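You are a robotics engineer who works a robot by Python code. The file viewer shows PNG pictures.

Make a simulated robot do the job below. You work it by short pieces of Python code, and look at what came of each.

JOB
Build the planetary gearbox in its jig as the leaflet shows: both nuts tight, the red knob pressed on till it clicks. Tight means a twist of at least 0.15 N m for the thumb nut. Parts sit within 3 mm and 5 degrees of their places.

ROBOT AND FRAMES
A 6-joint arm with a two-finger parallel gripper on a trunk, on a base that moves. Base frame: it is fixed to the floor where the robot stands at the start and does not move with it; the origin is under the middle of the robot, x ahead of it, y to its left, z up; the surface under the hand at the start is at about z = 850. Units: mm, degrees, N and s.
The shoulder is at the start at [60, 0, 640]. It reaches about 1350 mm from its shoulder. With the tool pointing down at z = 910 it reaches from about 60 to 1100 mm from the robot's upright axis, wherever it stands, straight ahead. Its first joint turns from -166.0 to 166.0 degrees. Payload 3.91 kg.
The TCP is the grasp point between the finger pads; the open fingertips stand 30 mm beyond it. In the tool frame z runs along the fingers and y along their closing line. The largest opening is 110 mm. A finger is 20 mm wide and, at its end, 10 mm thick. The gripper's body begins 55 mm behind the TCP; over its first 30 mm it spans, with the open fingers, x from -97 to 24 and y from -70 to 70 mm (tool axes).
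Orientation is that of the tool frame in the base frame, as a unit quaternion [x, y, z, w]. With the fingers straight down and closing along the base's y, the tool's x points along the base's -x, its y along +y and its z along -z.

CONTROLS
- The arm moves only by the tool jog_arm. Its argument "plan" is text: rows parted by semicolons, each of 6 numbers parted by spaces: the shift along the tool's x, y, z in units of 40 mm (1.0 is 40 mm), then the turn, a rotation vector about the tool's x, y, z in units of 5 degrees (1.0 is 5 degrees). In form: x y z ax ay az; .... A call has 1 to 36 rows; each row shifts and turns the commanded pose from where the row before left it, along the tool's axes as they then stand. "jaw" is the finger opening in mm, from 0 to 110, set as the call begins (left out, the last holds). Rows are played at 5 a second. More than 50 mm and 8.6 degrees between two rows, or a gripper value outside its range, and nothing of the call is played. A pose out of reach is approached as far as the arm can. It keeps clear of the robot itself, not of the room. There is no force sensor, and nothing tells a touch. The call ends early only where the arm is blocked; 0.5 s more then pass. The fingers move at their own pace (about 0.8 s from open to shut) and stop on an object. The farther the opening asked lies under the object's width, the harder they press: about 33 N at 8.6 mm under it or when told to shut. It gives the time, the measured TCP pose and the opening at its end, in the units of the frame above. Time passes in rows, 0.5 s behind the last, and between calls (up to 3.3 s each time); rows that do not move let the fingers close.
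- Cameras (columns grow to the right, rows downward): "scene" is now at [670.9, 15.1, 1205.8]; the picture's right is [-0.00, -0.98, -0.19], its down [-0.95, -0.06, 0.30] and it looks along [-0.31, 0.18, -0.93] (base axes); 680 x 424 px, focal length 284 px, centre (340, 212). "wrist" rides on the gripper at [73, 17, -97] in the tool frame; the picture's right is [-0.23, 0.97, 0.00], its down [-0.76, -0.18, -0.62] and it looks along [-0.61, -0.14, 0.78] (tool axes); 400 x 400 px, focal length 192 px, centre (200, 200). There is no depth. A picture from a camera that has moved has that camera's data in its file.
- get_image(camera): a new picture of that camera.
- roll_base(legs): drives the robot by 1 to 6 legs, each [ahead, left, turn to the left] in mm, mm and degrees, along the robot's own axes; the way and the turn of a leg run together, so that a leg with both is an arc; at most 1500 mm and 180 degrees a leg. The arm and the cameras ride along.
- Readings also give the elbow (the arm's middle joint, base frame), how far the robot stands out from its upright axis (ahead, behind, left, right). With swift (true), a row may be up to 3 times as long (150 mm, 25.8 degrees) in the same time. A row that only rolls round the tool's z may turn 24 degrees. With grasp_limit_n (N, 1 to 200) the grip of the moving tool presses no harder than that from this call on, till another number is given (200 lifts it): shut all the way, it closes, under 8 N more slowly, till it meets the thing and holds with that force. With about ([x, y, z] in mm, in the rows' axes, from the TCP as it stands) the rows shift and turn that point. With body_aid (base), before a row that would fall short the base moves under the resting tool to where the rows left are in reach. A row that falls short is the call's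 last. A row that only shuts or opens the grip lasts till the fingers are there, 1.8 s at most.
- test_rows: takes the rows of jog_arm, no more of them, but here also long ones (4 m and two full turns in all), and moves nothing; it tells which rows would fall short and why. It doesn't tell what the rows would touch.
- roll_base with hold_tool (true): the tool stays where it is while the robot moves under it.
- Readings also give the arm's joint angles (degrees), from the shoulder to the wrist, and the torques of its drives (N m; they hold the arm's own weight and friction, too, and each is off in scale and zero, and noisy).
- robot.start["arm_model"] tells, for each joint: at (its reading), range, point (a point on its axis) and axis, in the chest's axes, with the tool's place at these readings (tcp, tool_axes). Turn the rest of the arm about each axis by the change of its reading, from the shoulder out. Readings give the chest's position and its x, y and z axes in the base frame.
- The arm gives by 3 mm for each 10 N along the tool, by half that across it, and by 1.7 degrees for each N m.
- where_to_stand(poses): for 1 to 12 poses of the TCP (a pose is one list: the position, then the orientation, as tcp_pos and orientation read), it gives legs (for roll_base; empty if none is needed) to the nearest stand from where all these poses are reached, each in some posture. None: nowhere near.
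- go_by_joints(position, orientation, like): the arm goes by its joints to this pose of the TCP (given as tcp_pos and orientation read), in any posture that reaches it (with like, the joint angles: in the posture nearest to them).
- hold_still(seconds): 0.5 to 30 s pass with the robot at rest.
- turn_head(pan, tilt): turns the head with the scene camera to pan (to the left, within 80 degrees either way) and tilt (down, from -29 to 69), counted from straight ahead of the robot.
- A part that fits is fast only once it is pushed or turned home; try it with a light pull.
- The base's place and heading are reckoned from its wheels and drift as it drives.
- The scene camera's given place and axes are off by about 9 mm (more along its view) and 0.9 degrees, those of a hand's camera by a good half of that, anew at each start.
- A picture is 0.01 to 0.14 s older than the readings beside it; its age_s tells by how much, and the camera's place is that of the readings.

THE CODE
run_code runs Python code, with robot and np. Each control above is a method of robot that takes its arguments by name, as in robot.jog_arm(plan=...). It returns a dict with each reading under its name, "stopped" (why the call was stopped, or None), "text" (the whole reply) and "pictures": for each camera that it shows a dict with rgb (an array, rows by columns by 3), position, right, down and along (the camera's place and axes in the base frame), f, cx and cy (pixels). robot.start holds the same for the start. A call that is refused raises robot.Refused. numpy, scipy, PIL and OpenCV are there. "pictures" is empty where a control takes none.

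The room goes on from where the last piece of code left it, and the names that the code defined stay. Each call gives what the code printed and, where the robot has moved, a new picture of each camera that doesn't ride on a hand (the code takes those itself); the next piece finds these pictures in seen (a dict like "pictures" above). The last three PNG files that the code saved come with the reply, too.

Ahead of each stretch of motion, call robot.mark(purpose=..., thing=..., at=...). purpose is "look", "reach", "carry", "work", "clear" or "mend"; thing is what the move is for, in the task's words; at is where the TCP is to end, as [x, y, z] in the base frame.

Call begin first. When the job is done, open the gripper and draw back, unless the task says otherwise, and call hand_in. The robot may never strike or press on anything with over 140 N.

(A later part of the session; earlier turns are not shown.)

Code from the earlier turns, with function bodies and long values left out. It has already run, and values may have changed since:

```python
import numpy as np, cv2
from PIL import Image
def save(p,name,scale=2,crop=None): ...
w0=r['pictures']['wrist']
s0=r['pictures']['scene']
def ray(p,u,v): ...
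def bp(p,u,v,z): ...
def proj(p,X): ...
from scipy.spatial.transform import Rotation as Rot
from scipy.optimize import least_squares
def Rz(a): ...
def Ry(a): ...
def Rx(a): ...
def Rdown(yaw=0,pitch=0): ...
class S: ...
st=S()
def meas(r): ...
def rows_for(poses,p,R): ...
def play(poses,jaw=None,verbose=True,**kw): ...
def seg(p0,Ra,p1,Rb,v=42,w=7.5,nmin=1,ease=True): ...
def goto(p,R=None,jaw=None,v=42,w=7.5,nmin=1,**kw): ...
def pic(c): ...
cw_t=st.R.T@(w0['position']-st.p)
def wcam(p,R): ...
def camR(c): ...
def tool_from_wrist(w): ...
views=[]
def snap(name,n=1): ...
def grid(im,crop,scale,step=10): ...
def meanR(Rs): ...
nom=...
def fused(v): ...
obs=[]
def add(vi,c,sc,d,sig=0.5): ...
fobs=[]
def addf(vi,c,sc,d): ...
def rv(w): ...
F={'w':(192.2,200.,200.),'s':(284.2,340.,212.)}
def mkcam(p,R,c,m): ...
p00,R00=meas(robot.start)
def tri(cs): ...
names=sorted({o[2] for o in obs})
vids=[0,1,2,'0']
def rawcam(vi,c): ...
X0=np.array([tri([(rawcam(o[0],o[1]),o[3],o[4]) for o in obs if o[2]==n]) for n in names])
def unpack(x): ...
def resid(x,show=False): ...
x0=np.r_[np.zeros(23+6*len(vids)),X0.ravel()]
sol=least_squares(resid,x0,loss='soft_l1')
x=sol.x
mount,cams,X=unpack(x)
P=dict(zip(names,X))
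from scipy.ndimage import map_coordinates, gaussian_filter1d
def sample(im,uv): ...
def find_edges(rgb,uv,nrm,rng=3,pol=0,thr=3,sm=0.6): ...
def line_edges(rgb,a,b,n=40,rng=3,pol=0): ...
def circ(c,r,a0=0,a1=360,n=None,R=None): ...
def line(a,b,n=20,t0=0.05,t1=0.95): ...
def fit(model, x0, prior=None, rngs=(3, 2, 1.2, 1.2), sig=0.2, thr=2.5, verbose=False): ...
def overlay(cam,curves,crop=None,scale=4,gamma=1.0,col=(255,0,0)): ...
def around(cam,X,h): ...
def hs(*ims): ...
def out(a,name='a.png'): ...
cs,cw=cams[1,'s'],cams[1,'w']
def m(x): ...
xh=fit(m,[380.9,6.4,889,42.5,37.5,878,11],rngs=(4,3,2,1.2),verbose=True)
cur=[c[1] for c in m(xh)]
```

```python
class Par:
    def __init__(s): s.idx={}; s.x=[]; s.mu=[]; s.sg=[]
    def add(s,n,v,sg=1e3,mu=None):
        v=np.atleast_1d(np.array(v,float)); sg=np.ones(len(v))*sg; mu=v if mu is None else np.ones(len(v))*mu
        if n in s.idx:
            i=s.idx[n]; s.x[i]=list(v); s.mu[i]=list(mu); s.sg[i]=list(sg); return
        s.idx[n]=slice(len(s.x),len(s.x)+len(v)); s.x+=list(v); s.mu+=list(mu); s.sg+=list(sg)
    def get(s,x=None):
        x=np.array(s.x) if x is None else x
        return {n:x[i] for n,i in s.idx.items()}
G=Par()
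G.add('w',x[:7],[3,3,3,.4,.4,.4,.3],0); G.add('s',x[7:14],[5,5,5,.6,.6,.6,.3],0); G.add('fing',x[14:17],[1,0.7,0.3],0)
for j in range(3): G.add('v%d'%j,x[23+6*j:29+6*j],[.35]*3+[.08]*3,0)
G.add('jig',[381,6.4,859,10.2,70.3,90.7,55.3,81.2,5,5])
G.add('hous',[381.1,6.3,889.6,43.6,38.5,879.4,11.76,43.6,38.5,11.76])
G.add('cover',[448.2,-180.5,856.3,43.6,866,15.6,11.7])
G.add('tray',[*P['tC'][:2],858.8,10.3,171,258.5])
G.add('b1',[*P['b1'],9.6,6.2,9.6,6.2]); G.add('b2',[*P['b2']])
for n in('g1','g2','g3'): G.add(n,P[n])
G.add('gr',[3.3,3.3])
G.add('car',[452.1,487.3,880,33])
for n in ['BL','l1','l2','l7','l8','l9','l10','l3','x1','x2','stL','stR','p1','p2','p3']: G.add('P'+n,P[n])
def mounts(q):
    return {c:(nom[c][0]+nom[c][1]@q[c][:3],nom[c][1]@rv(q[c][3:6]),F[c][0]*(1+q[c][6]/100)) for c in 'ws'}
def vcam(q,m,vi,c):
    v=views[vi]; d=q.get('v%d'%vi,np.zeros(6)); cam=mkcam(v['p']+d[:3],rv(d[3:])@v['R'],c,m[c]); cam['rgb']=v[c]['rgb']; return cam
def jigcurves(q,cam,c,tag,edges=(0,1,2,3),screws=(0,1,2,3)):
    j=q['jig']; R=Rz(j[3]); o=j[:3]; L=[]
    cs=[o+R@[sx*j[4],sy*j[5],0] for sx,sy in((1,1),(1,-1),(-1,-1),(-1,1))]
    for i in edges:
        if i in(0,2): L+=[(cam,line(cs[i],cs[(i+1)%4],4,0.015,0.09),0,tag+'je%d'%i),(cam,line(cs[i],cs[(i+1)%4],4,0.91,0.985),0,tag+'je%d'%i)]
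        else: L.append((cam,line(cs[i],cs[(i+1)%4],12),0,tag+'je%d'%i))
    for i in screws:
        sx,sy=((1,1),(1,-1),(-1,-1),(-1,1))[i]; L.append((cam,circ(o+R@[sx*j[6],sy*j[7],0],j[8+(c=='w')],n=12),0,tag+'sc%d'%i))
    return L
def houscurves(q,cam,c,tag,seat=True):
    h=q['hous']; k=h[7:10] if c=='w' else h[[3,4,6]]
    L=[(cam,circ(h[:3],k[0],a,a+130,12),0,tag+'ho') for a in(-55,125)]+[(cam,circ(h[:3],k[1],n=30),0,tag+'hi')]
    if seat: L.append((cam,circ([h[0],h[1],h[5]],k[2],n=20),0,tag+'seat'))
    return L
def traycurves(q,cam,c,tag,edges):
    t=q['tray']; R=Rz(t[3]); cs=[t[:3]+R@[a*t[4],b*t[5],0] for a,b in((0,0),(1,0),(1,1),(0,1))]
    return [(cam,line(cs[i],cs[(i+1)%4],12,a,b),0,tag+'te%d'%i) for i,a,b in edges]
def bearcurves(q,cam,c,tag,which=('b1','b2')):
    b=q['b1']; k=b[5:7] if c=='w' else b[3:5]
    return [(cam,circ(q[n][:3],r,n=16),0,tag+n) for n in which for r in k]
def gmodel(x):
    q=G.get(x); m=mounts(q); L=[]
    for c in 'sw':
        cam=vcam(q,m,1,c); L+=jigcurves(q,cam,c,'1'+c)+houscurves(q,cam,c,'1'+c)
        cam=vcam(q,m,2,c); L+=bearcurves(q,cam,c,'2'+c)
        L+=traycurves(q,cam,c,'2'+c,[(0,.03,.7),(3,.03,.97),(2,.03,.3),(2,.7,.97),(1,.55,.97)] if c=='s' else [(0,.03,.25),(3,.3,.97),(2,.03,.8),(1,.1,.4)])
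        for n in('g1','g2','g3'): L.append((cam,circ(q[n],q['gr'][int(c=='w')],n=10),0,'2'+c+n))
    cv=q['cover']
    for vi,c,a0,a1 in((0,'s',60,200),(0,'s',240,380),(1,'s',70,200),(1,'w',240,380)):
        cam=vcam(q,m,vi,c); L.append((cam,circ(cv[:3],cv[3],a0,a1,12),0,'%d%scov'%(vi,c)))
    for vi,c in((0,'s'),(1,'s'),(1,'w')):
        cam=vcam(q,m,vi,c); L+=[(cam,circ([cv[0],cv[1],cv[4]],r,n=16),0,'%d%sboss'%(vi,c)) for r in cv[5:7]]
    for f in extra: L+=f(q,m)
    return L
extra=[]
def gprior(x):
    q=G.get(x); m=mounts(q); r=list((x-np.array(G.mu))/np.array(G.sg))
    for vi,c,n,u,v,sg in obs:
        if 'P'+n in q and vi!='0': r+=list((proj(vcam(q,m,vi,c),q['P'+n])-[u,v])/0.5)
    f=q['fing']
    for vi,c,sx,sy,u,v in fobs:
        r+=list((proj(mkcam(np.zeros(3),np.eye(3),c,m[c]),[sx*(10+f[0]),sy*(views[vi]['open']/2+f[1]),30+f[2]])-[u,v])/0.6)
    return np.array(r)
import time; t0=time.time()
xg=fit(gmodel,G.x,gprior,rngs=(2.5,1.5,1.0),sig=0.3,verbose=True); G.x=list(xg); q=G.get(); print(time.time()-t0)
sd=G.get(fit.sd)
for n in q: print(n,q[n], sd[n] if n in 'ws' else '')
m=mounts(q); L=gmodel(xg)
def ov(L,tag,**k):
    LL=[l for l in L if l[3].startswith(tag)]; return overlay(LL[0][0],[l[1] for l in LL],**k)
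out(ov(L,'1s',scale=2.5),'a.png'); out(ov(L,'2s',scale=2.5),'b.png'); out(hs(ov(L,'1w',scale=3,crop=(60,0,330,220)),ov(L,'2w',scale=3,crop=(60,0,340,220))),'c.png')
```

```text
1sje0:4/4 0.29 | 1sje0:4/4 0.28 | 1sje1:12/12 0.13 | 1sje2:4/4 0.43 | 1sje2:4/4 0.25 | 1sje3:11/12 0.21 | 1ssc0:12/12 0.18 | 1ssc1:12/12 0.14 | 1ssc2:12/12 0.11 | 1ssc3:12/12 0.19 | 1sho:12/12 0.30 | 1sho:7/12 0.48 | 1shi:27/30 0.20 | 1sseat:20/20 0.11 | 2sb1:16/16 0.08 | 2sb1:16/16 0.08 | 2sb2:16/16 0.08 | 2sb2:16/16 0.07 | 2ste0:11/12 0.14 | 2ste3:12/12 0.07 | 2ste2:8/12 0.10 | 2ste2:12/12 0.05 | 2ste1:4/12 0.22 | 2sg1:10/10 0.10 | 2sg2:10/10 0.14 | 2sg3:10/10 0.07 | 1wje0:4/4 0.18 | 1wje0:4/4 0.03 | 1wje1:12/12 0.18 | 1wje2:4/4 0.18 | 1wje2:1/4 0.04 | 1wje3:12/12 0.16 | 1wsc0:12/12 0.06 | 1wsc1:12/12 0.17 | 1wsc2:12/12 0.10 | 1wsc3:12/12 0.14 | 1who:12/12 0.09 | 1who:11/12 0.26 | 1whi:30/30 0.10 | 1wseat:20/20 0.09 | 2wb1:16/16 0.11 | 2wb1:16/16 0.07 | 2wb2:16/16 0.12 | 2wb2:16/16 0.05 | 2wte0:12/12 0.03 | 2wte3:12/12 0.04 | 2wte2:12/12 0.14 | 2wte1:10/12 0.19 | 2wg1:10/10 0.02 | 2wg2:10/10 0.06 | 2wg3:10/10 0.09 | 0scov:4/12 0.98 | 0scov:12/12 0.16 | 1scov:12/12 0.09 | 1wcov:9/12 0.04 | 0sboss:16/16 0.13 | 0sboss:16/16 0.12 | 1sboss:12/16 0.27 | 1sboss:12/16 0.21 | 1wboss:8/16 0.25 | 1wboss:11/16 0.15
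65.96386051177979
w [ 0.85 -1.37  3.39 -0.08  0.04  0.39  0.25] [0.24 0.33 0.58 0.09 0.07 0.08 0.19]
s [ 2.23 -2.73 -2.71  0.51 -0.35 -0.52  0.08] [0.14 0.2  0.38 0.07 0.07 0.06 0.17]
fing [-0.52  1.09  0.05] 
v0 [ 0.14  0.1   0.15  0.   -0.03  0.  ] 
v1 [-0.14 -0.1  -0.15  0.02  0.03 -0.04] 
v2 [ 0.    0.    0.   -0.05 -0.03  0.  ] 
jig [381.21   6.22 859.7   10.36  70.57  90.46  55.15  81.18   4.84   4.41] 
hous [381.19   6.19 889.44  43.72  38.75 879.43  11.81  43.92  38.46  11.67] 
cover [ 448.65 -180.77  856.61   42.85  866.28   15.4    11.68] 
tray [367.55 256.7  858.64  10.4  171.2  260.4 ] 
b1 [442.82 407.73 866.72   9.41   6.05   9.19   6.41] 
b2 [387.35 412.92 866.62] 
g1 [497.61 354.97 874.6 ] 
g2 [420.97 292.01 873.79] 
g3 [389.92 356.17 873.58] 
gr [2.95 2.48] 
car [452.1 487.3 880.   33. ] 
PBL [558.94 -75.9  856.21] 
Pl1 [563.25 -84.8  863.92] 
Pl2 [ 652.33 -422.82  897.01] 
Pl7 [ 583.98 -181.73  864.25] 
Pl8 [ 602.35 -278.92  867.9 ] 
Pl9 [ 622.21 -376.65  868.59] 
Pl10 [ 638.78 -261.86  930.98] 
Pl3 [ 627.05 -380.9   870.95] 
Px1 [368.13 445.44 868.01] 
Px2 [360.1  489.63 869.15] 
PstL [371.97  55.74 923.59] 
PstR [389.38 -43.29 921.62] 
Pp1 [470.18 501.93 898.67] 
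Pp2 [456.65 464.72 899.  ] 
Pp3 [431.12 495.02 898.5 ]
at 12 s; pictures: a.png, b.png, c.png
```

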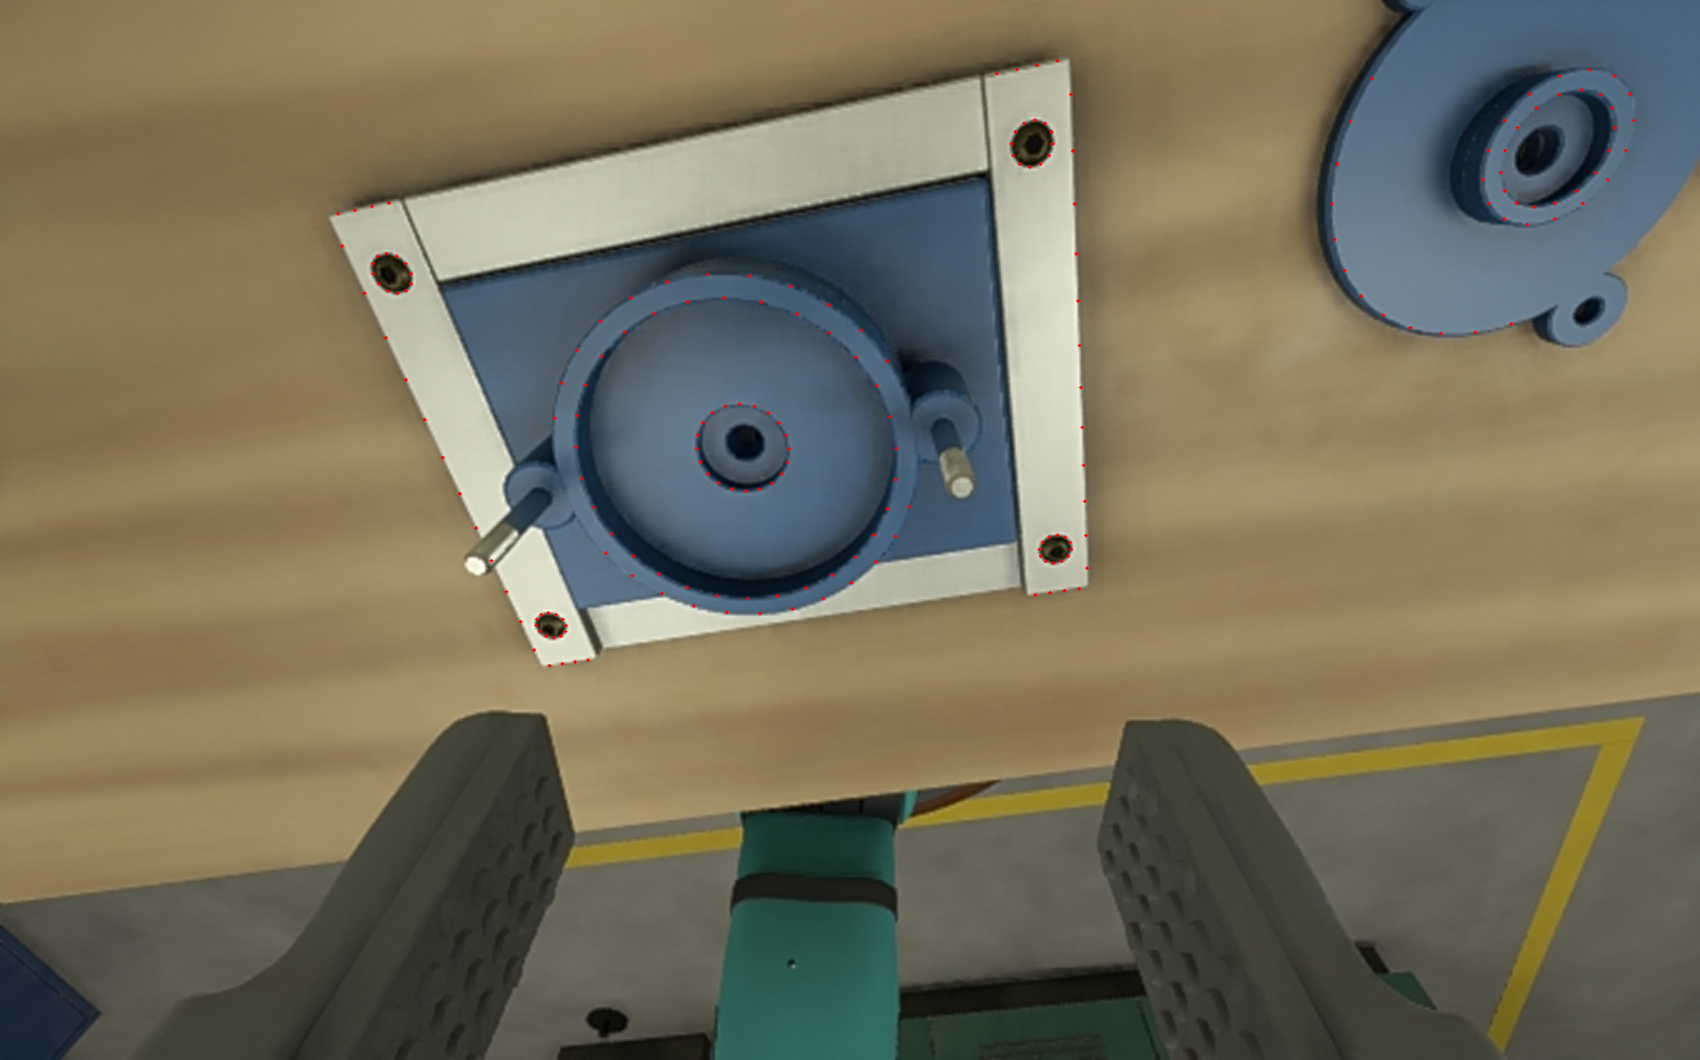

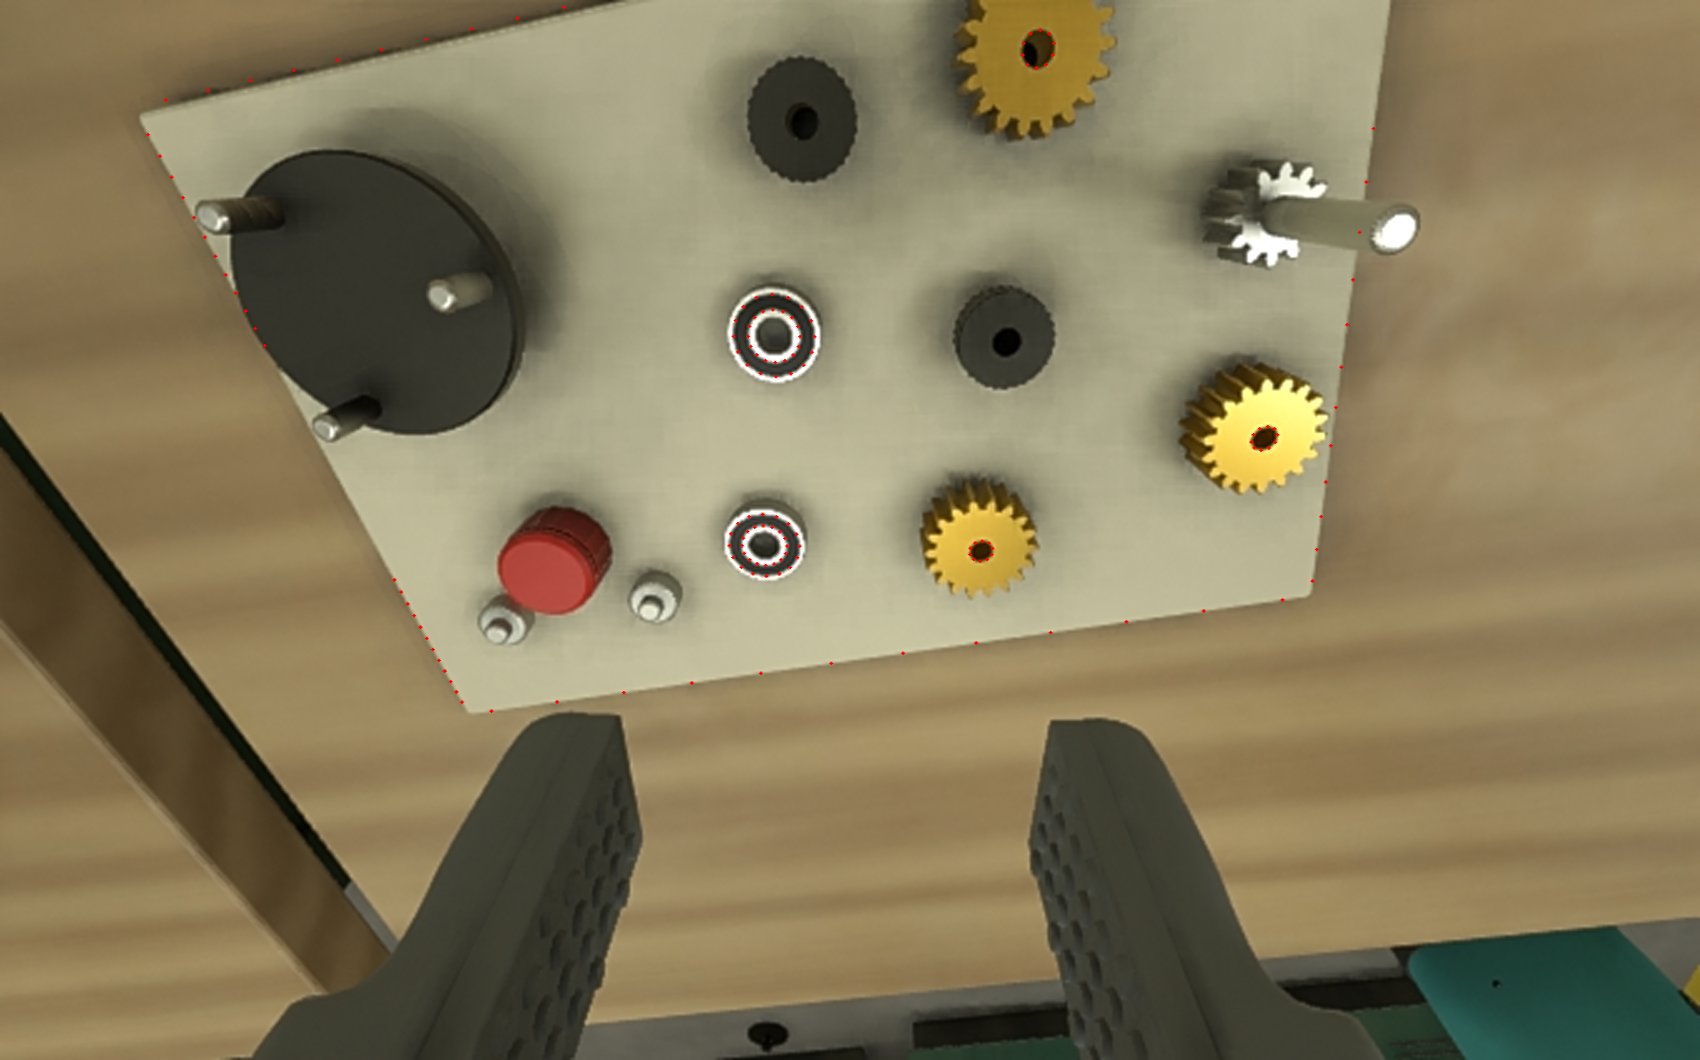

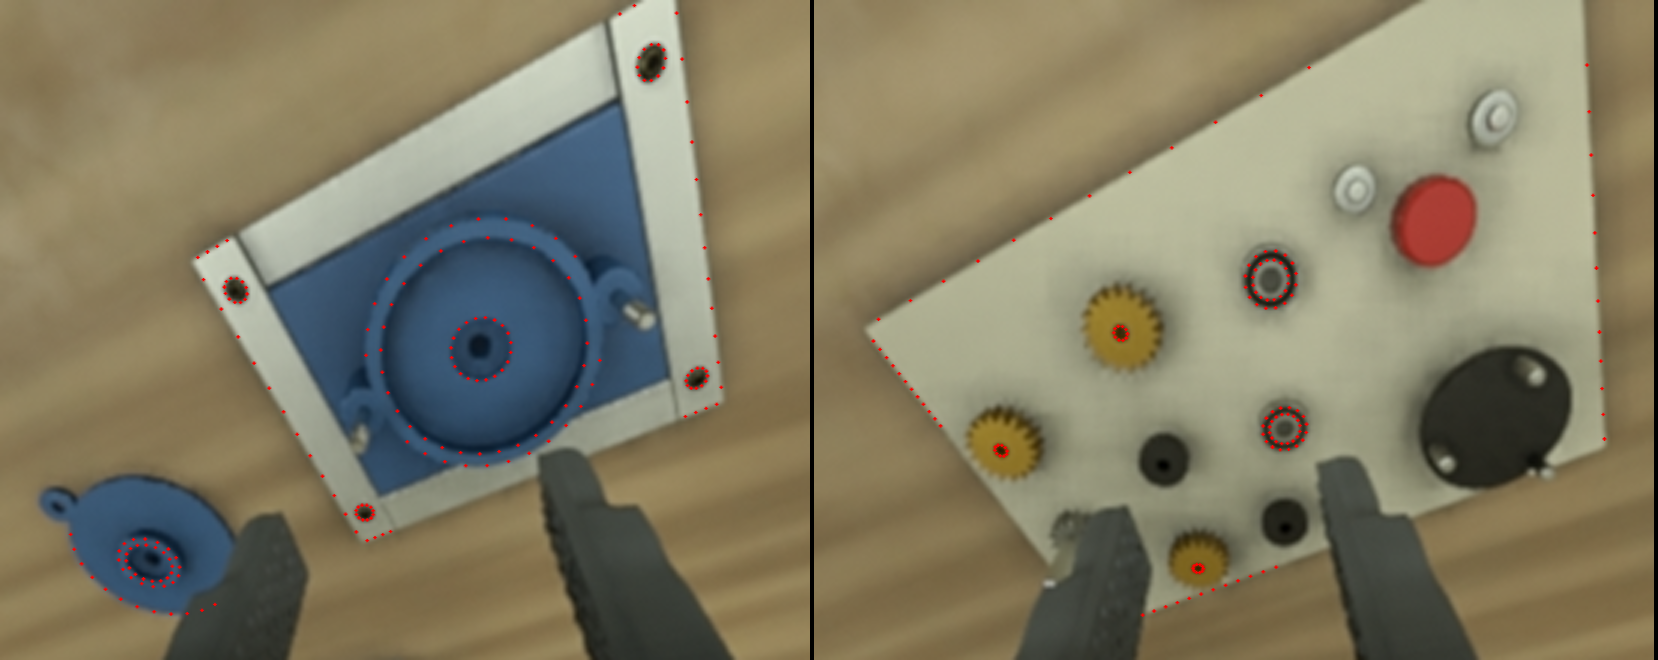

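```python
M=mounts(G.get())
def look(name,n=3):
    v=snap(name,n); v['p'],v['R']=fused(v)
    print('fused',v['p'],'-cmd',v['p']-v['cp'],Rot.from_matrix(v['R']@v['cR'].T).as_rotvec(degrees=True))
    return (v,)+vc(v)
def vc(v,p=None,R=None):
    p=v['p'] if p is None else p; R=v['R'] if R is None else R
    o=[]
    for c in 'sw':
        cam=mkcam(p,R,c,M[c]); cam['rgb']=v[c]['rgb']; o.append(cam)
    return tuple(o)
q=G.get(); cs,cw=vcam(q,M,1,'s'),vcam(q,M,1,'w')
xx=fit(lambda x:[(c,circ(x[:3],x[3+i],n=16),0,'hole') for i,c in enumerate((cs,cw))],[381.2,6.2,874,5,5],verbose=True); print('seat bottom',xx)
tp=np.array([442.8,407.7,912.])
robot.mark(purpose='reach',thing='bearing',at=[442.8,407.7,893.])
goto(tp,Rdown(0,0),jaw=36,v=35)
v,cs,cw=look('b1')
def fitbear(cs,cw,c0,**k):
    return fit(lambda x:[(c,circ(x[:3],x[3+2*i+j],n=32),0,'b') for i,c in enumerate((cs,cw)) for j in (0,1)],list(c0)+[9.4,6.05,9.2,6.4],verbose=True,**k)
xb=fitbear(cs,cw,q['b1'][:3],rngs=(4,2,1.2)); print(xb,'in tool',v['R'].T@(xb[:3]-v['p']))
cur=[circ(xb[:3],r) for r in xb[3:5]]
out(overlay(cs,cur,scale=2.5),'a.png'); out(overlay(cw,cur,(80,60,320,260),scale=5),'b.png')
```

```text
hole:16/16 0.07 | hole:16/16 0.08
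seat bottom [381.15   6.21 874.83   4.97   4.39]
t 13.0 cmd [442.8 407.7 912. ] meas [443.  409.  911.4] err [ 0.2  1.3 -0.6] rot [-0.11  0.   -0.23] open 35.9 stopped None
view 3 b1
fused [443.67 408.88 912.55] -cmd [0.87 1.18 0.55] [-0.13  0.09 -0.23]
b:30/32 0.06 | b:32/32 0.06 | b:30/32 0.20 | b:32/32 0.08
[440.87 408.81 865.99   9.63   5.97   9.08   6.51] in tool [ 2.73  0.03 46.56]
at 13 s; pictures: scene, a.png, b.png
```

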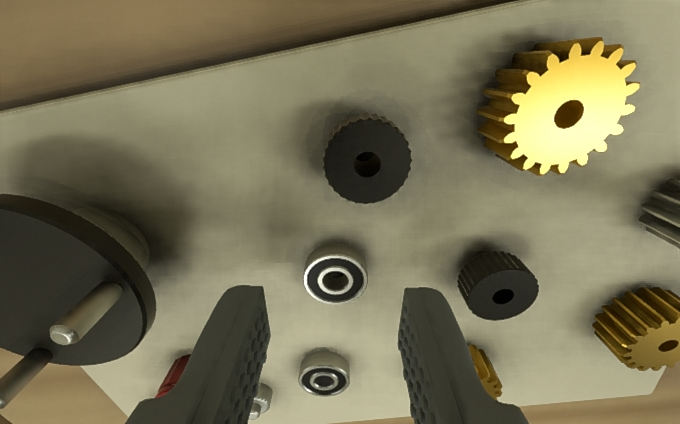

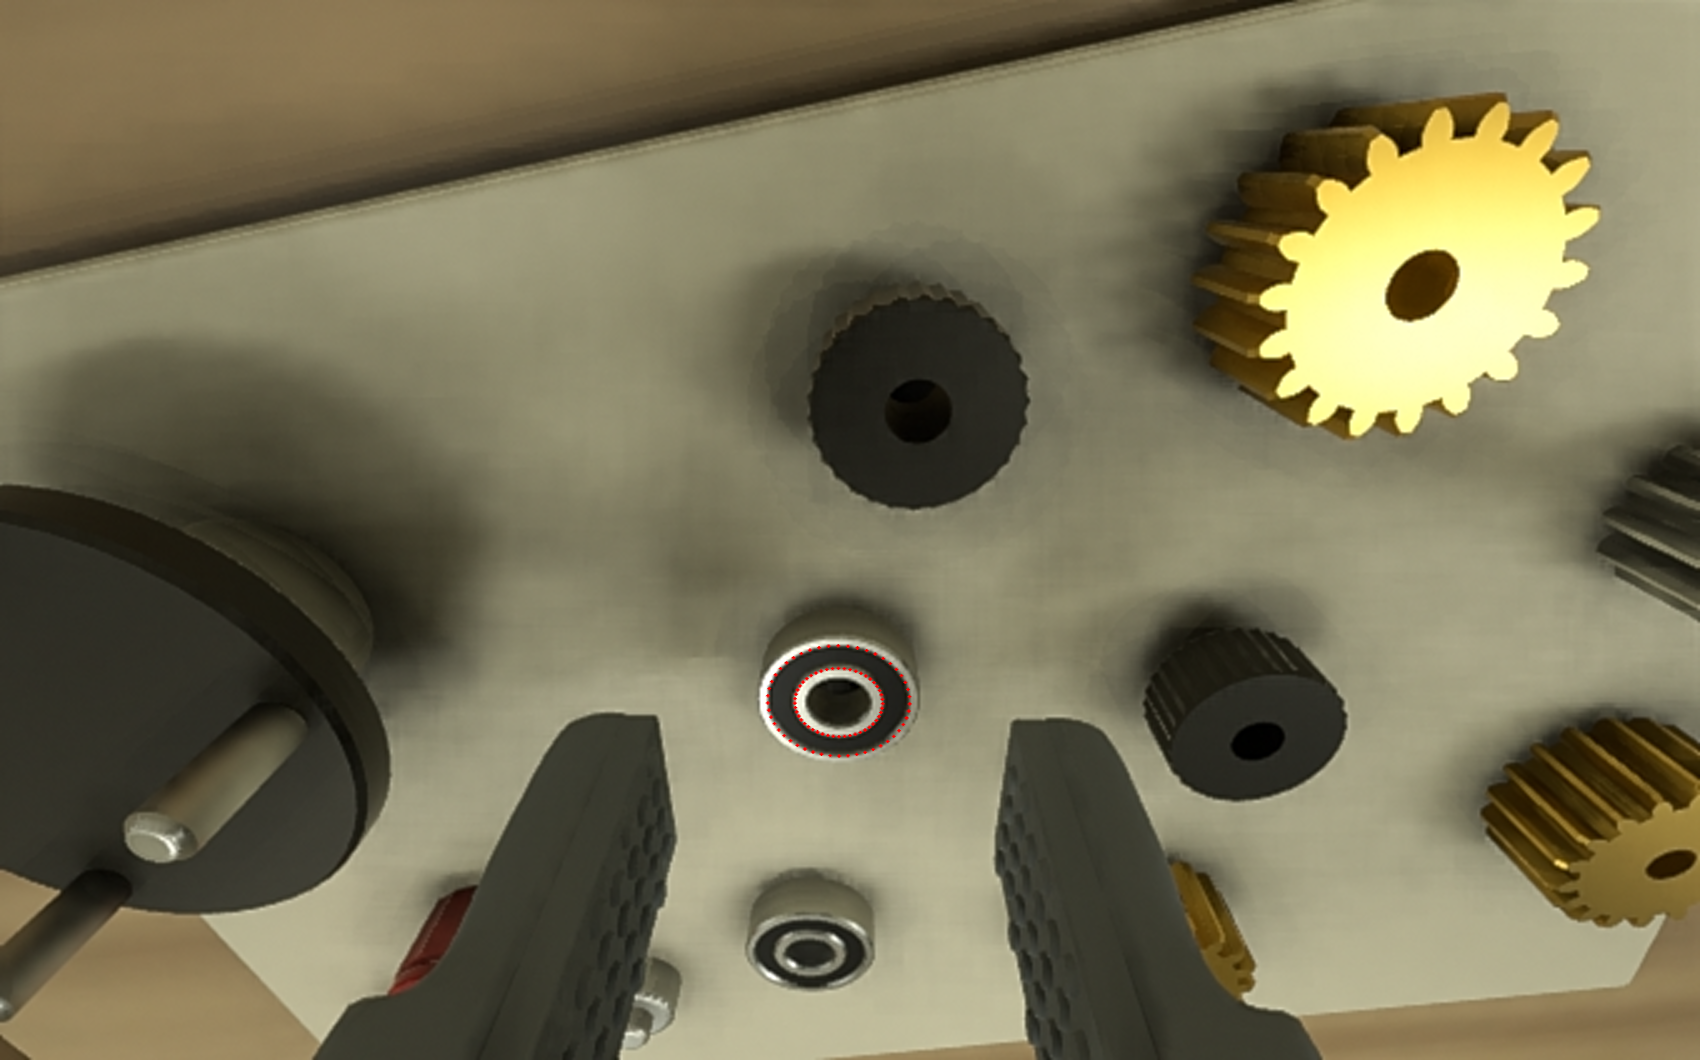

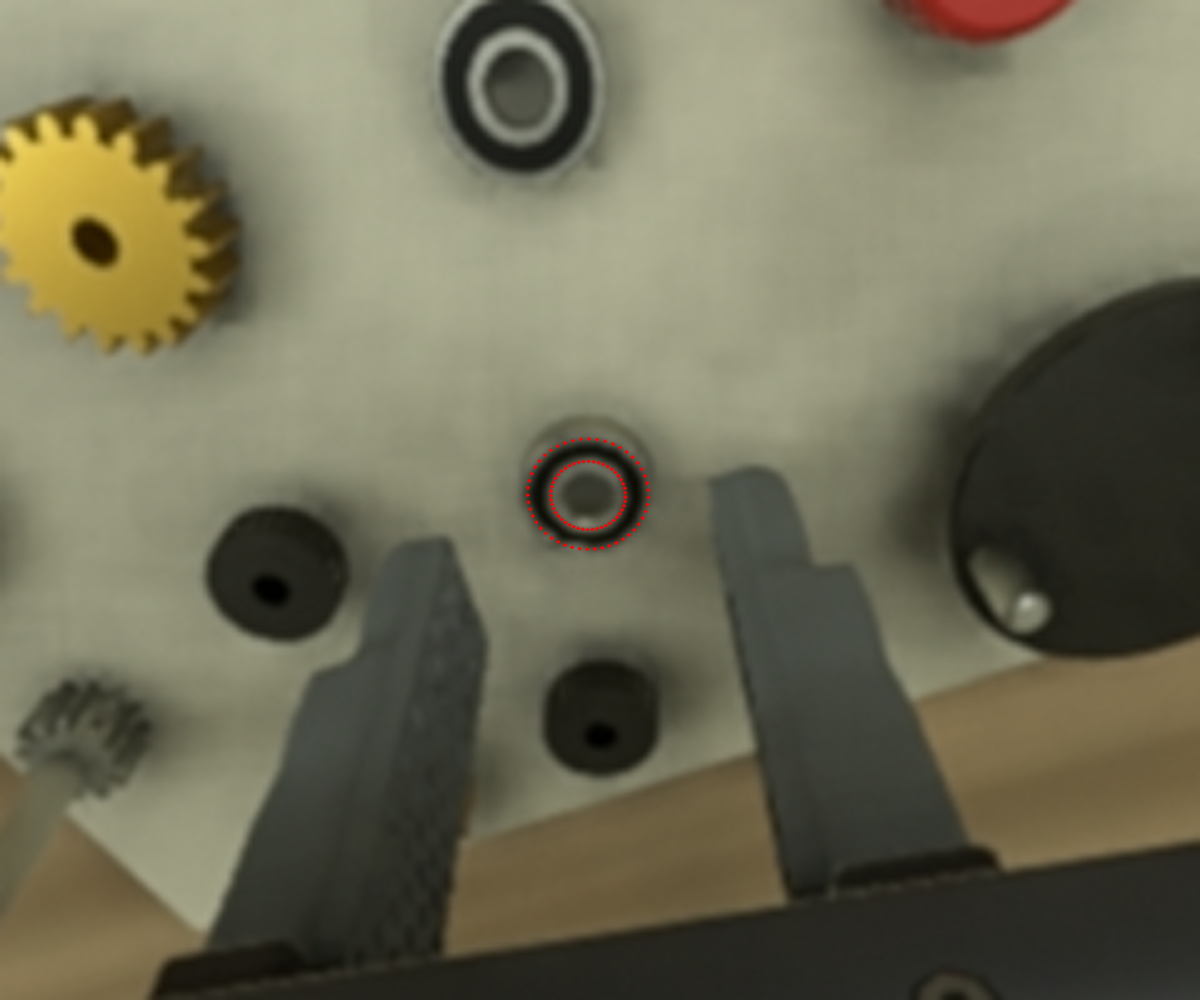

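```python
G.add('v3',[1.9,-1.0,0.6,0,0,0],[.35]*3+[.08]*3,0)
def ex3(q,m):
    L=[]
    for c in 'sw':
        cam=vcam(q,m,3,c); L+=bearcurves(q,cam,c,'3'+c)
        for n in (('g1','g2') if c=='s' else('g3',)): L.append((cam,circ(q[n],q['gr'][int(c=='w')],n=12),0,'3'+c+n))
        for n in('n1','n2'): L.append((cam,circ(q[n],q['nr'][int(c=='w')],n=12),0,'3'+c+n))
        cam=vcam(q,m,2,c)
        for n in('n1','n2'): L.append((cam,circ(q[n],q['nr'][int(c=='w')],n=12),0,'2'+c+n))
    return L
G.add('n1',P['n1']+[0.6,0,0.8]);G.add('n2',P['n2']+[0.6,0,0.3]);G.add('nr',[3.2,3.0])
extra=[ex3]
for n,(u,v) in dict(p2=(153/2.5,843/2.5)).items(): obs.append((3,'s',n,u,v,0.5))
obs.append((3,'w','p2',80+1027/5,60+613/5,0.5))
addf(3,'s',2.5,{(-1,1):(657,716),(1,1):(678,836),(-1,-1):(1013,720),(1,-1):(994,843)})
xg=fit(gmodel,G.x,gprior,rngs=(2.5,1.2),sig=0.3,verbose=True,thr=1.5); G.x=list(xg); q=G.get()
for n in q: print(n,q[n])
L=gmodel(xg)
out(ov(L,'3s',scale=2.5,gamma=0.7),'a.png'); out(ov(L,'3w',scale=4,crop=(60,0,340,260)),'b.png')
```

```text
1sje0:4/4 0.30 | 1sje0:4/4 0.27 | 1sje1:12/12 0.12 | 1sje2:4/4 0.41 | 1sje2:4/4 0.21 | 1sje3:11/12 0.14 | 1ssc0:12/12 0.19 | 1ssc1:12/12 0.12 | 1ssc2:12/12 0.11 | 1ssc3:12/12 0.21 | 1sho:12/12 0.33 | 1sho:8/12 0.43 | 1shi:27/30 0.22 | 1sseat:20/20 0.10 | 2sb1:16/16 0.07 | 2sb1:16/16 0.09 | 2sb2:16/16 0.18 | 2sb2:16/16 0.14 | 2ste0:11/12 0.10 | 2ste3:12/12 0.09 | 2ste2:8/12 0.07 | 2ste2:12/12 0.09 | 2ste1:10/12 0.10 | 2sg1:10/10 0.09 | 2sg2:10/10 0.27 | 2sg3:10/10 0.19 | 1wje0:4/4 0.10 | 1wje0:4/4 0.07 | 1wje1:12/12 0.16 | 1wje2:4/4 0.19 | 1wje2:1/4 0.01 | 1wje3:12/12 0.13 | 1wsc0:12/12 0.07 | 1wsc1:12/12 0.18 | 1wsc2:12/12 0.08 | 1wsc3:12/12 0.16 | 1who:12/12 0.09 | 1who:10/12 0.26 | 1whi:30/30 0.12 | 1wseat:20/20 0.09 | 2wb1:16/16 0.13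 | 2wb1:16/16 0.06 | 2wb2:16/16 0.15 | 2wb2:16/16 0.14 | 2wte0:12/12 0.08 | 2wte3:12/12 0.04 | 2wte2:12/12 0.12 | 2wte1:10/12 0.05 | 2wg1:10/10 0.13 | 2wg2:10/10 0.18 | 2wg3:10/10 0.07 | 0scov:5/12 0.21 | 0scov:12/12 0.15 | 1scov:12/12 0.07 | 1wcov:8/12 0.10 | 0sboss:16/16 0.12 | 0sboss:16/16 0.12 | 1sboss:11/16 0.24 | 1sboss:13/16 0.18 | 1wboss:8/16 0.34 | 1wboss:11/16 0.27 | 3sb1:15/16 0.15 | 3sb1:15/16 0.15 | 3sb2:9/16 0.09 | 3sb2:10/16 0.07 | 3sg1:12/12 0.19 | 3sg2:10/12 0.08 | 3sn1:12/12 0.17 | 3sn2:12/12 0.10 | 2sn1:10/12 0.11 | 2sn2:12/12 0.17 | 3wb1:15/16 0.24 | 3wb1:16/16 0.18 | 3wb2:16/16 0.12 | 3wb2:13/16 0.30 | 3wg3:12/12 0.14 | 3wn1:12/12 0.08 | 3wn2:12/12 0.14 | 2wn1:12/12 0.21 | 2wn2:12/12 0.24
w [ 1.12 -0.59  4.27  0.22  0.01  0.32 -0.02]
s [ 2.25 -2.51 -2.32  0.55 -0.37 -0.55  0.03]
fing [-0.58  0.94  0.06]
v0 [ 0.17 -0.05  0.16 -0.02 -0.04 -0.  ]
v1 [-0.17  0.05 -0.16  0.01 -0.01 -0.03]
v2 [-0.71  0.4   0.05  0.01  0.02  0.02]
jig [380.89   6.51 858.82  10.39  70.75  90.78  55.29  81.46   4.85   4.41]
hous [380.92   6.42 888.96  43.79  38.8  878.88  11.83  43.94  38.48  11.69]
cover [ 448.59 -180.93  855.81   42.88  865.64   15.43   11.69]
tray [366.52 257.24 858.28  10.49 170.41 260.73]
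b1 [441.65 408.4  866.11   9.52   5.99   9.24   6.3 ]
b2 [386.13 413.59 866.09]
g1 [496.72 355.46 873.34]
g2 [419.92 292.47 873.21]
g3 [388.83 356.73 873.22]
gr [3.03 2.66]
car [452.1 487.3 880.   33. ]
PBL [558.95 -75.36 854.84]
Pl1 [563.44 -84.09 862.3 ]
Pl2 [ 653.61 -424.3   894.96]
Pl7 [ 584.41 -181.44  862.42]
Pl8 [ 603.02 -279.22  865.9 ]
Pl9 [ 623.19 -377.74  866.36]
Pl10 [ 639.66 -262.    929.42]
Pl3 [ 628.09 -382.04  868.71]
Px1 [366.92 446.11 867.74]
Px2 [358.84 490.37 868.95]
PstL [371.77  55.88 923.44]
PstR [389.23 -43.1  921.47]
Pp1 [469.04 502.66 898.51]
Pp2 [455.61 465.1  900.06]
Pp3 [429.97 495.64 898.44]
v3 [ 0.71 -0.4  -0.05 -0.02  0.01  0.  ]
n1 [484.81 400.18 873.4 ]
n2 [442.14 355.65 873.23]
nr [3.21 2.65]
at 13 s; pictures: a.png, b.png
```

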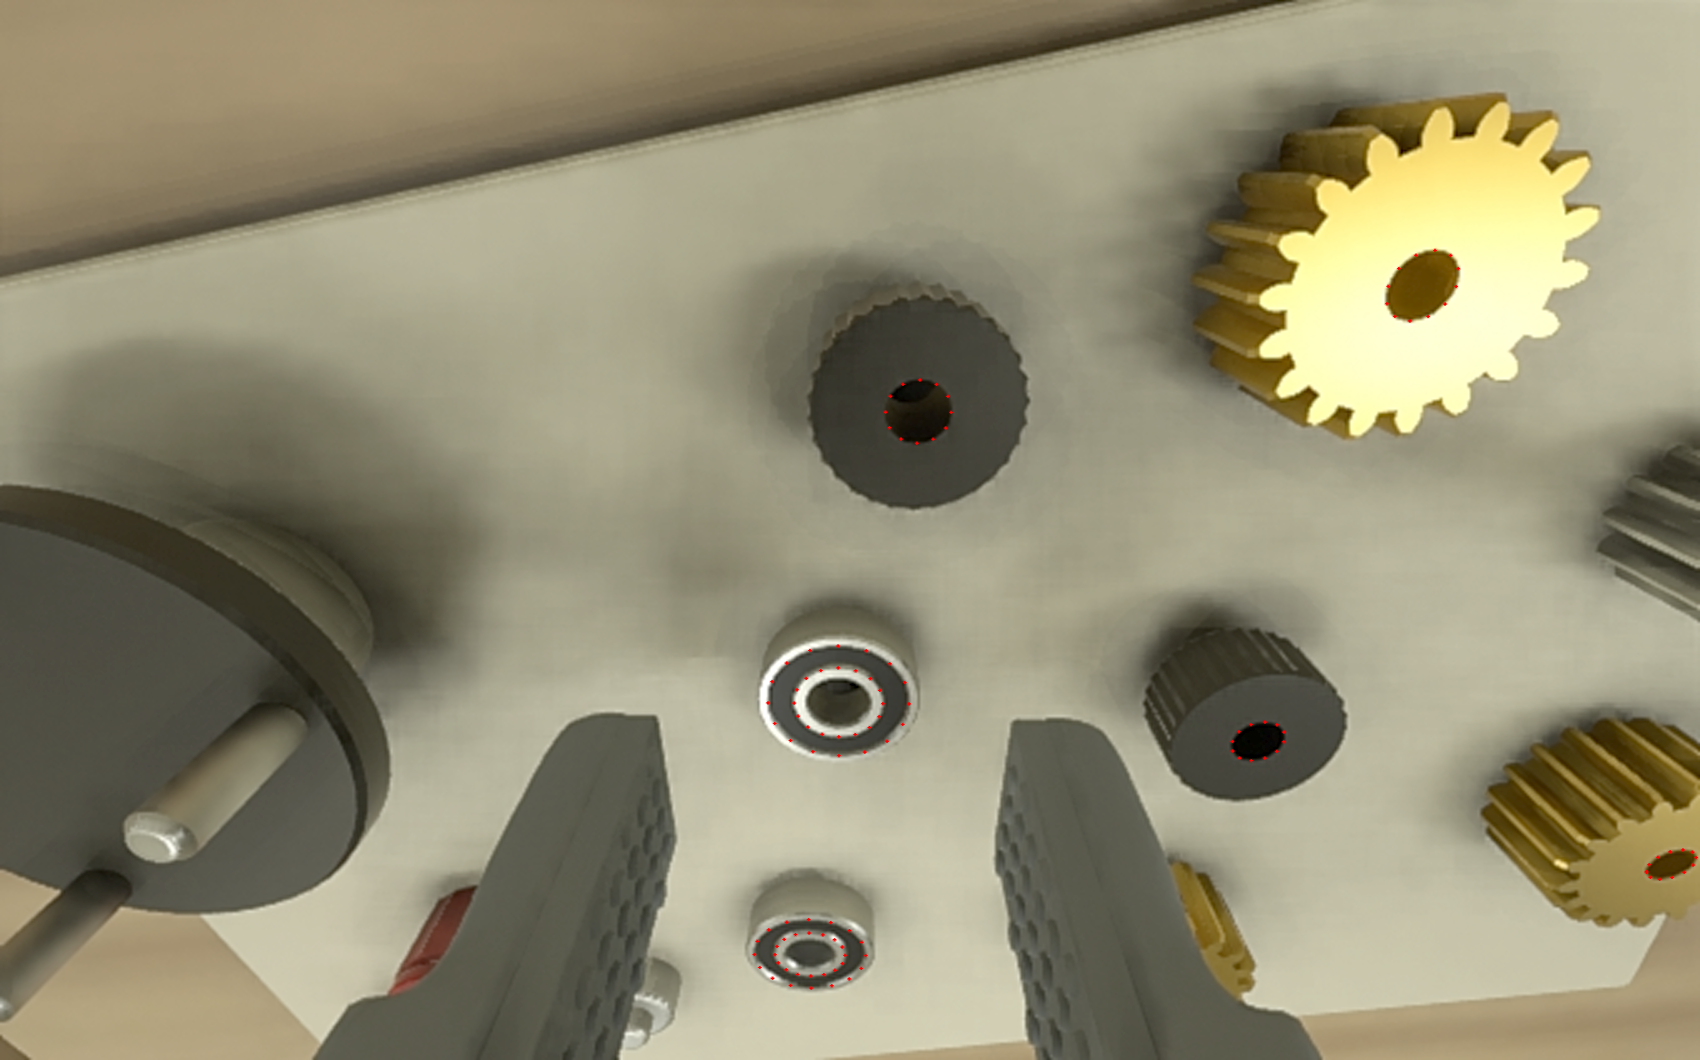

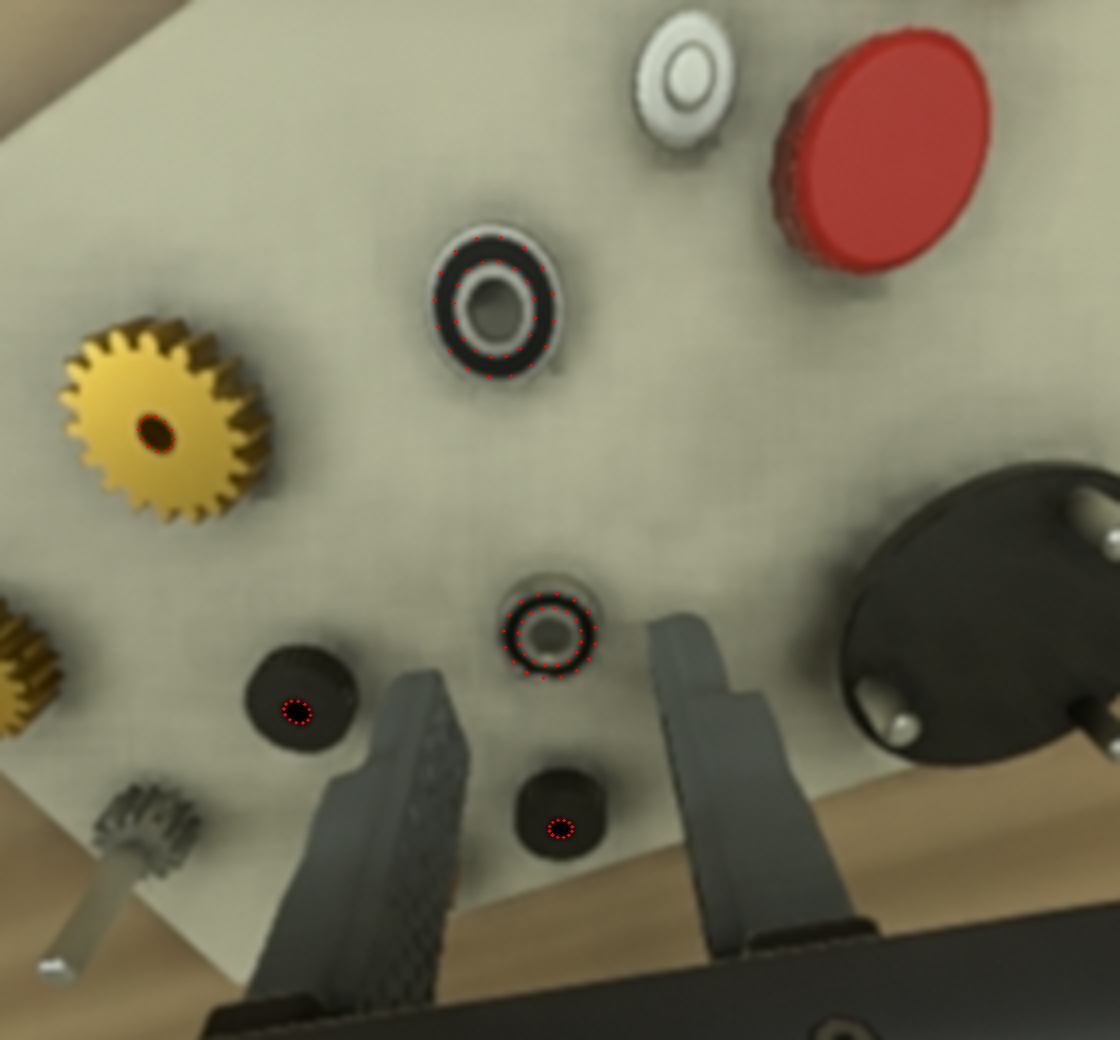

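```python
M=mounts(G.get()); v=views[3]; cs,cw=vc(v)
xb=fitbear(cs,cw,xb[:3]); bt=v['R'].T@(xb[:3]-v['p']); print(bt)
tp=st.p+(xb[:3]-v['p'])+[0,0,25.8]
robot.mark(purpose='reach',thing='bearing',at=tp.tolist())
goto(tp,v=12)
v,cs,cw=look('b1pre')
xb=fitbear(cs,cw,xb[:3]); print(xb,'in tool',v['R'].T@(xb[:3]-v['p']))
cur=[circ(xb[:3],r) for r in xb[3:5]]
out(hs(overlay(cs,cur,(220,200,460,400),scale=4),overlay(cw,cur,(140,120,260,220),scale=7)),'a.png')
```

```text
b:30/32 0.07 | b:32/32 0.05 | b:31/32 0.09 | b:32/32 0.09
[ 2.72  0.03 46.46]
t 14.0 cmd [440.01 407.64 891.35] meas [440.7 408.9 892.9] err [0.69 1.26 1.55] rot [ 0.    0.   -0.23] open 35.9 stopped None
view 4 b1pre
fused [441.18 408.62 892.91] -cmd [1.17 0.99 1.56] [-0.07  0.04 -0.2 ]
b:25/32 0.09 | b:29/32 0.03 | b:28/32 0.32 | b:28/32 0.18
[440.9  408.28 867.07   9.67   5.93   8.91   6.46] in tool [ 0.26 -0.32 25.84]
at 14 s; pictures: scene, a.png
```

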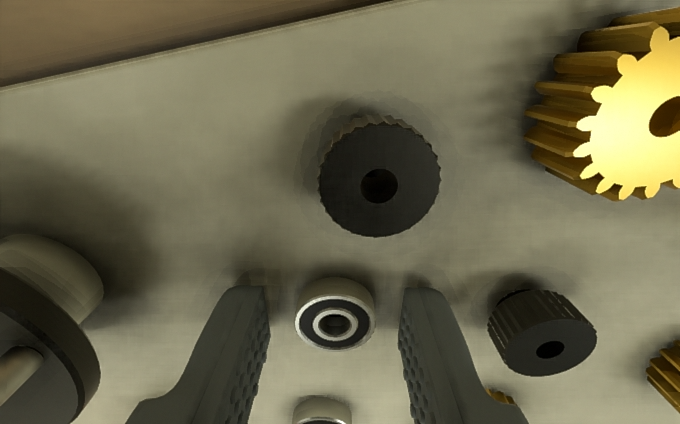

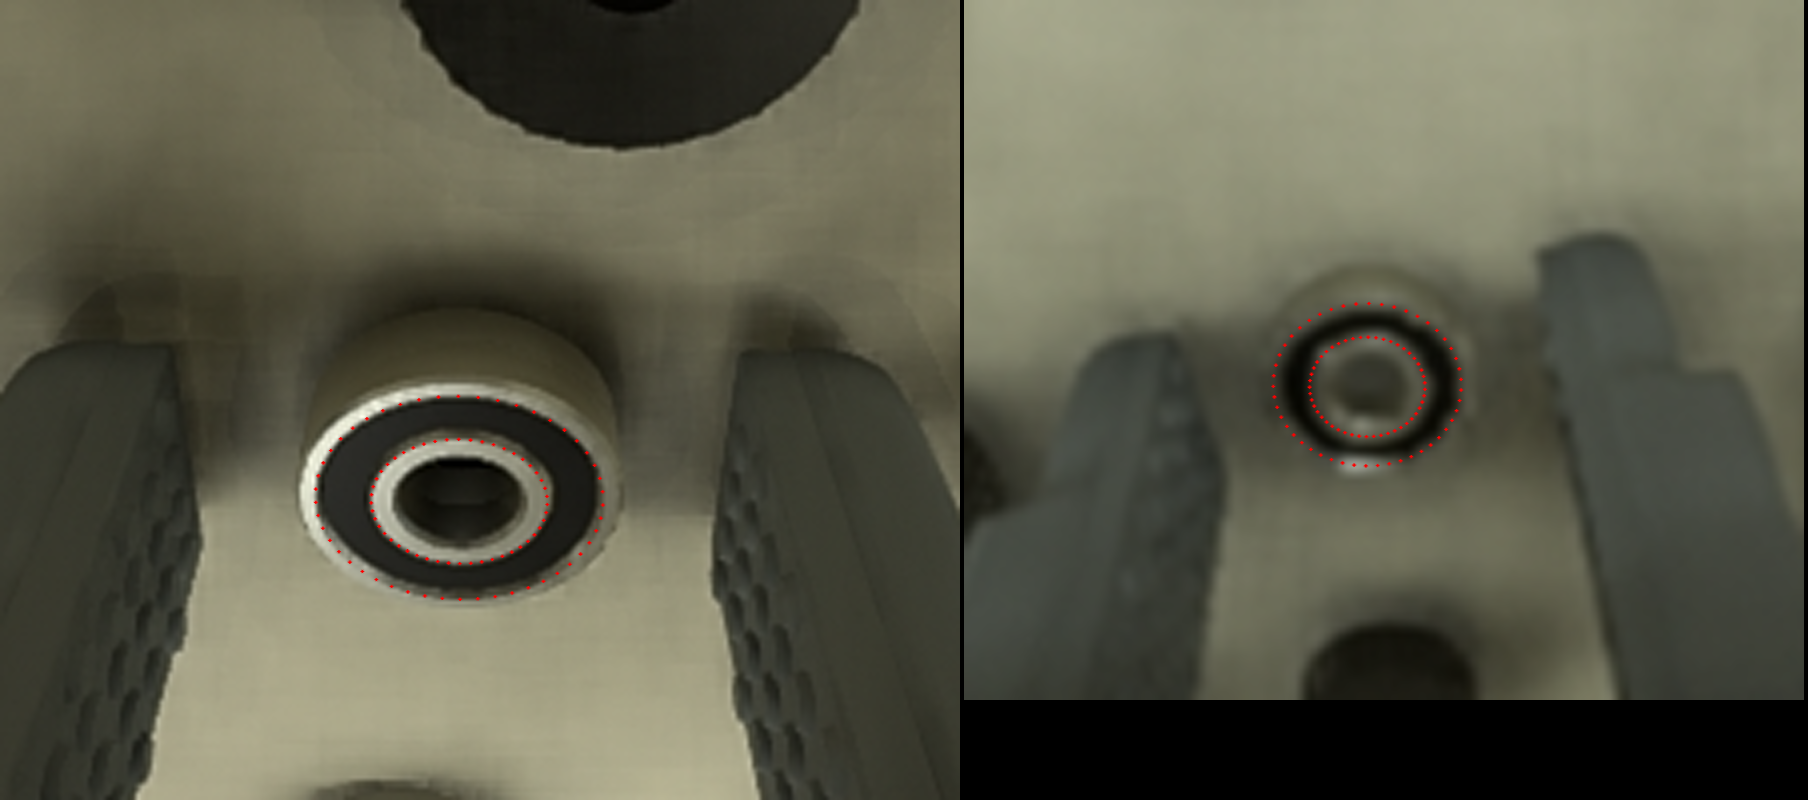

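```python
def flowposes(wps,R1=None,v=44,w=7.8,a=14,v0=4,v1=2,blend=30,rot=None,p0=None,Ra=None,yawdeg=None):
    p0=st.p if p0 is None else p0; Ra=st.R if Ra is None else Ra
    W=[np.array(p0,float)]+[np.array(x,float) for x in wps]; pts=[W[0]]
    for i in range(1,len(W)-1):
        l0=np.linalg.norm(W[i]-W[i-1]); l1=np.linalg.norm(W[i+1]-W[i]); b=blend[i-1] if np.ndim(blend) else blend
        A=W[i]+(W[i-1]-W[i])/l0*min(b,l0*(0.9 if i==1 else 0.5)); B=W[i]+(W[i+1]-W[i])/l1*min(b,l1*(0.9 if i==len(W)-2 else 0.5))
        pts+=[(1-t)**2*A+2*t*(1-t)*W[i]+t*t*B for t in np.linspace(0,1,12)]
    pts.append(W[-1]); pts=np.array(pts); s=np.r_[0,np.cumsum(np.linalg.norm(np.diff(pts,axis=0),axis=1)+1e-9)]; L=s[-1]
    ss=np.linspace(0,L,600); PP=np.stack([np.interp(ss,s,pts[:,k]) for k in range(3)],1)
    R1=Ra if R1 is None else R1
    rvv=Rot.from_matrix(Ra.T@R1).as_rotvec(degrees=True) if yawdeg is None else np.array([0,0,-yawdeg])
    A=np.linalg.norm(rvv); r0,r1=rot if rot else (0,0)
    f=np.clip((ss-r0)/max(L-r1-r0,1e-6),0,1); f=0.5*f+0.5*(3*f*f-2*f**3)
    vv=np.minimum(v,np.minimum(np.sqrt(v0**2+2*a*ss),np.sqrt(v1**2+2*a*(L-ss))))
    dt=np.maximum(np.diff(ss)/(0.5*(vv[1:]+vv[:-1])),np.diff(f)*A/w); T=np.r_[0,np.cumsum(dt)]; n=int(np.ceil(T[-1])); o=[]
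    for t in np.arange(1,n+1)*T[-1]/n:
        o.append((np.array([np.interp(t,T,PP[:,k]) for k in range(3)]),Ra@rv(rvv*np.interp(t,T,f))))
    return o
def flow(wps,R1=None,jaw=None,pre=0,kw={},**k):
    ps=[(st.p,st.R)]*pre+flowposes(wps,R1,**k)
    if len(ps)>36:
        h=len(ps)//2; play(ps[:h],jaw,**kw); return play(ps[h:])
    return play(ps,jaw,**kw)
def grip(jaw,n=None):
    kw={} if n is None else dict(grasp_limit_n=n)
    return play([(st.p,st.R)],jaw,**kw)
robot.mark(purpose='reach',thing='bearing',at=st.p.tolist())
grip(0,22)
v,cs,cw=look('b1held')
xb=fitbear(cs,cw,xb[:3]); print(xb,'in tool',v['R'].T@(xb[:3]-v['p']))
cur=[circ(xb[:3],r) for r in xb[3:5]]
out(hs(overlay(cs,cur,(220,200,460,400),scale=4),overlay(cw,cur,(140,120,260,220),scale=7)),'a.png')
```

```text
t 15.4 cmd [440.01 407.64 891.35] meas [441.3 408.  892.6] err [1.29 0.36 1.25] rot [ 0.11  0.23 -0.23] open 20.6 stopped None
view 5 b1held
fused [441.27 407.8  892.94] -cmd [1.26 0.16 1.59] [ 0.18  0.28 -0.24]
b:31/32 0.09 | b:32/32 0.07 | b:21/32 0.25 | b:28/32 0.20
[441.26 407.93 867.35   9.71   5.93   9.06   6.4 ] in tool [-0.12  0.05 25.59]
at 15 s; pictures: scene, a.png
```

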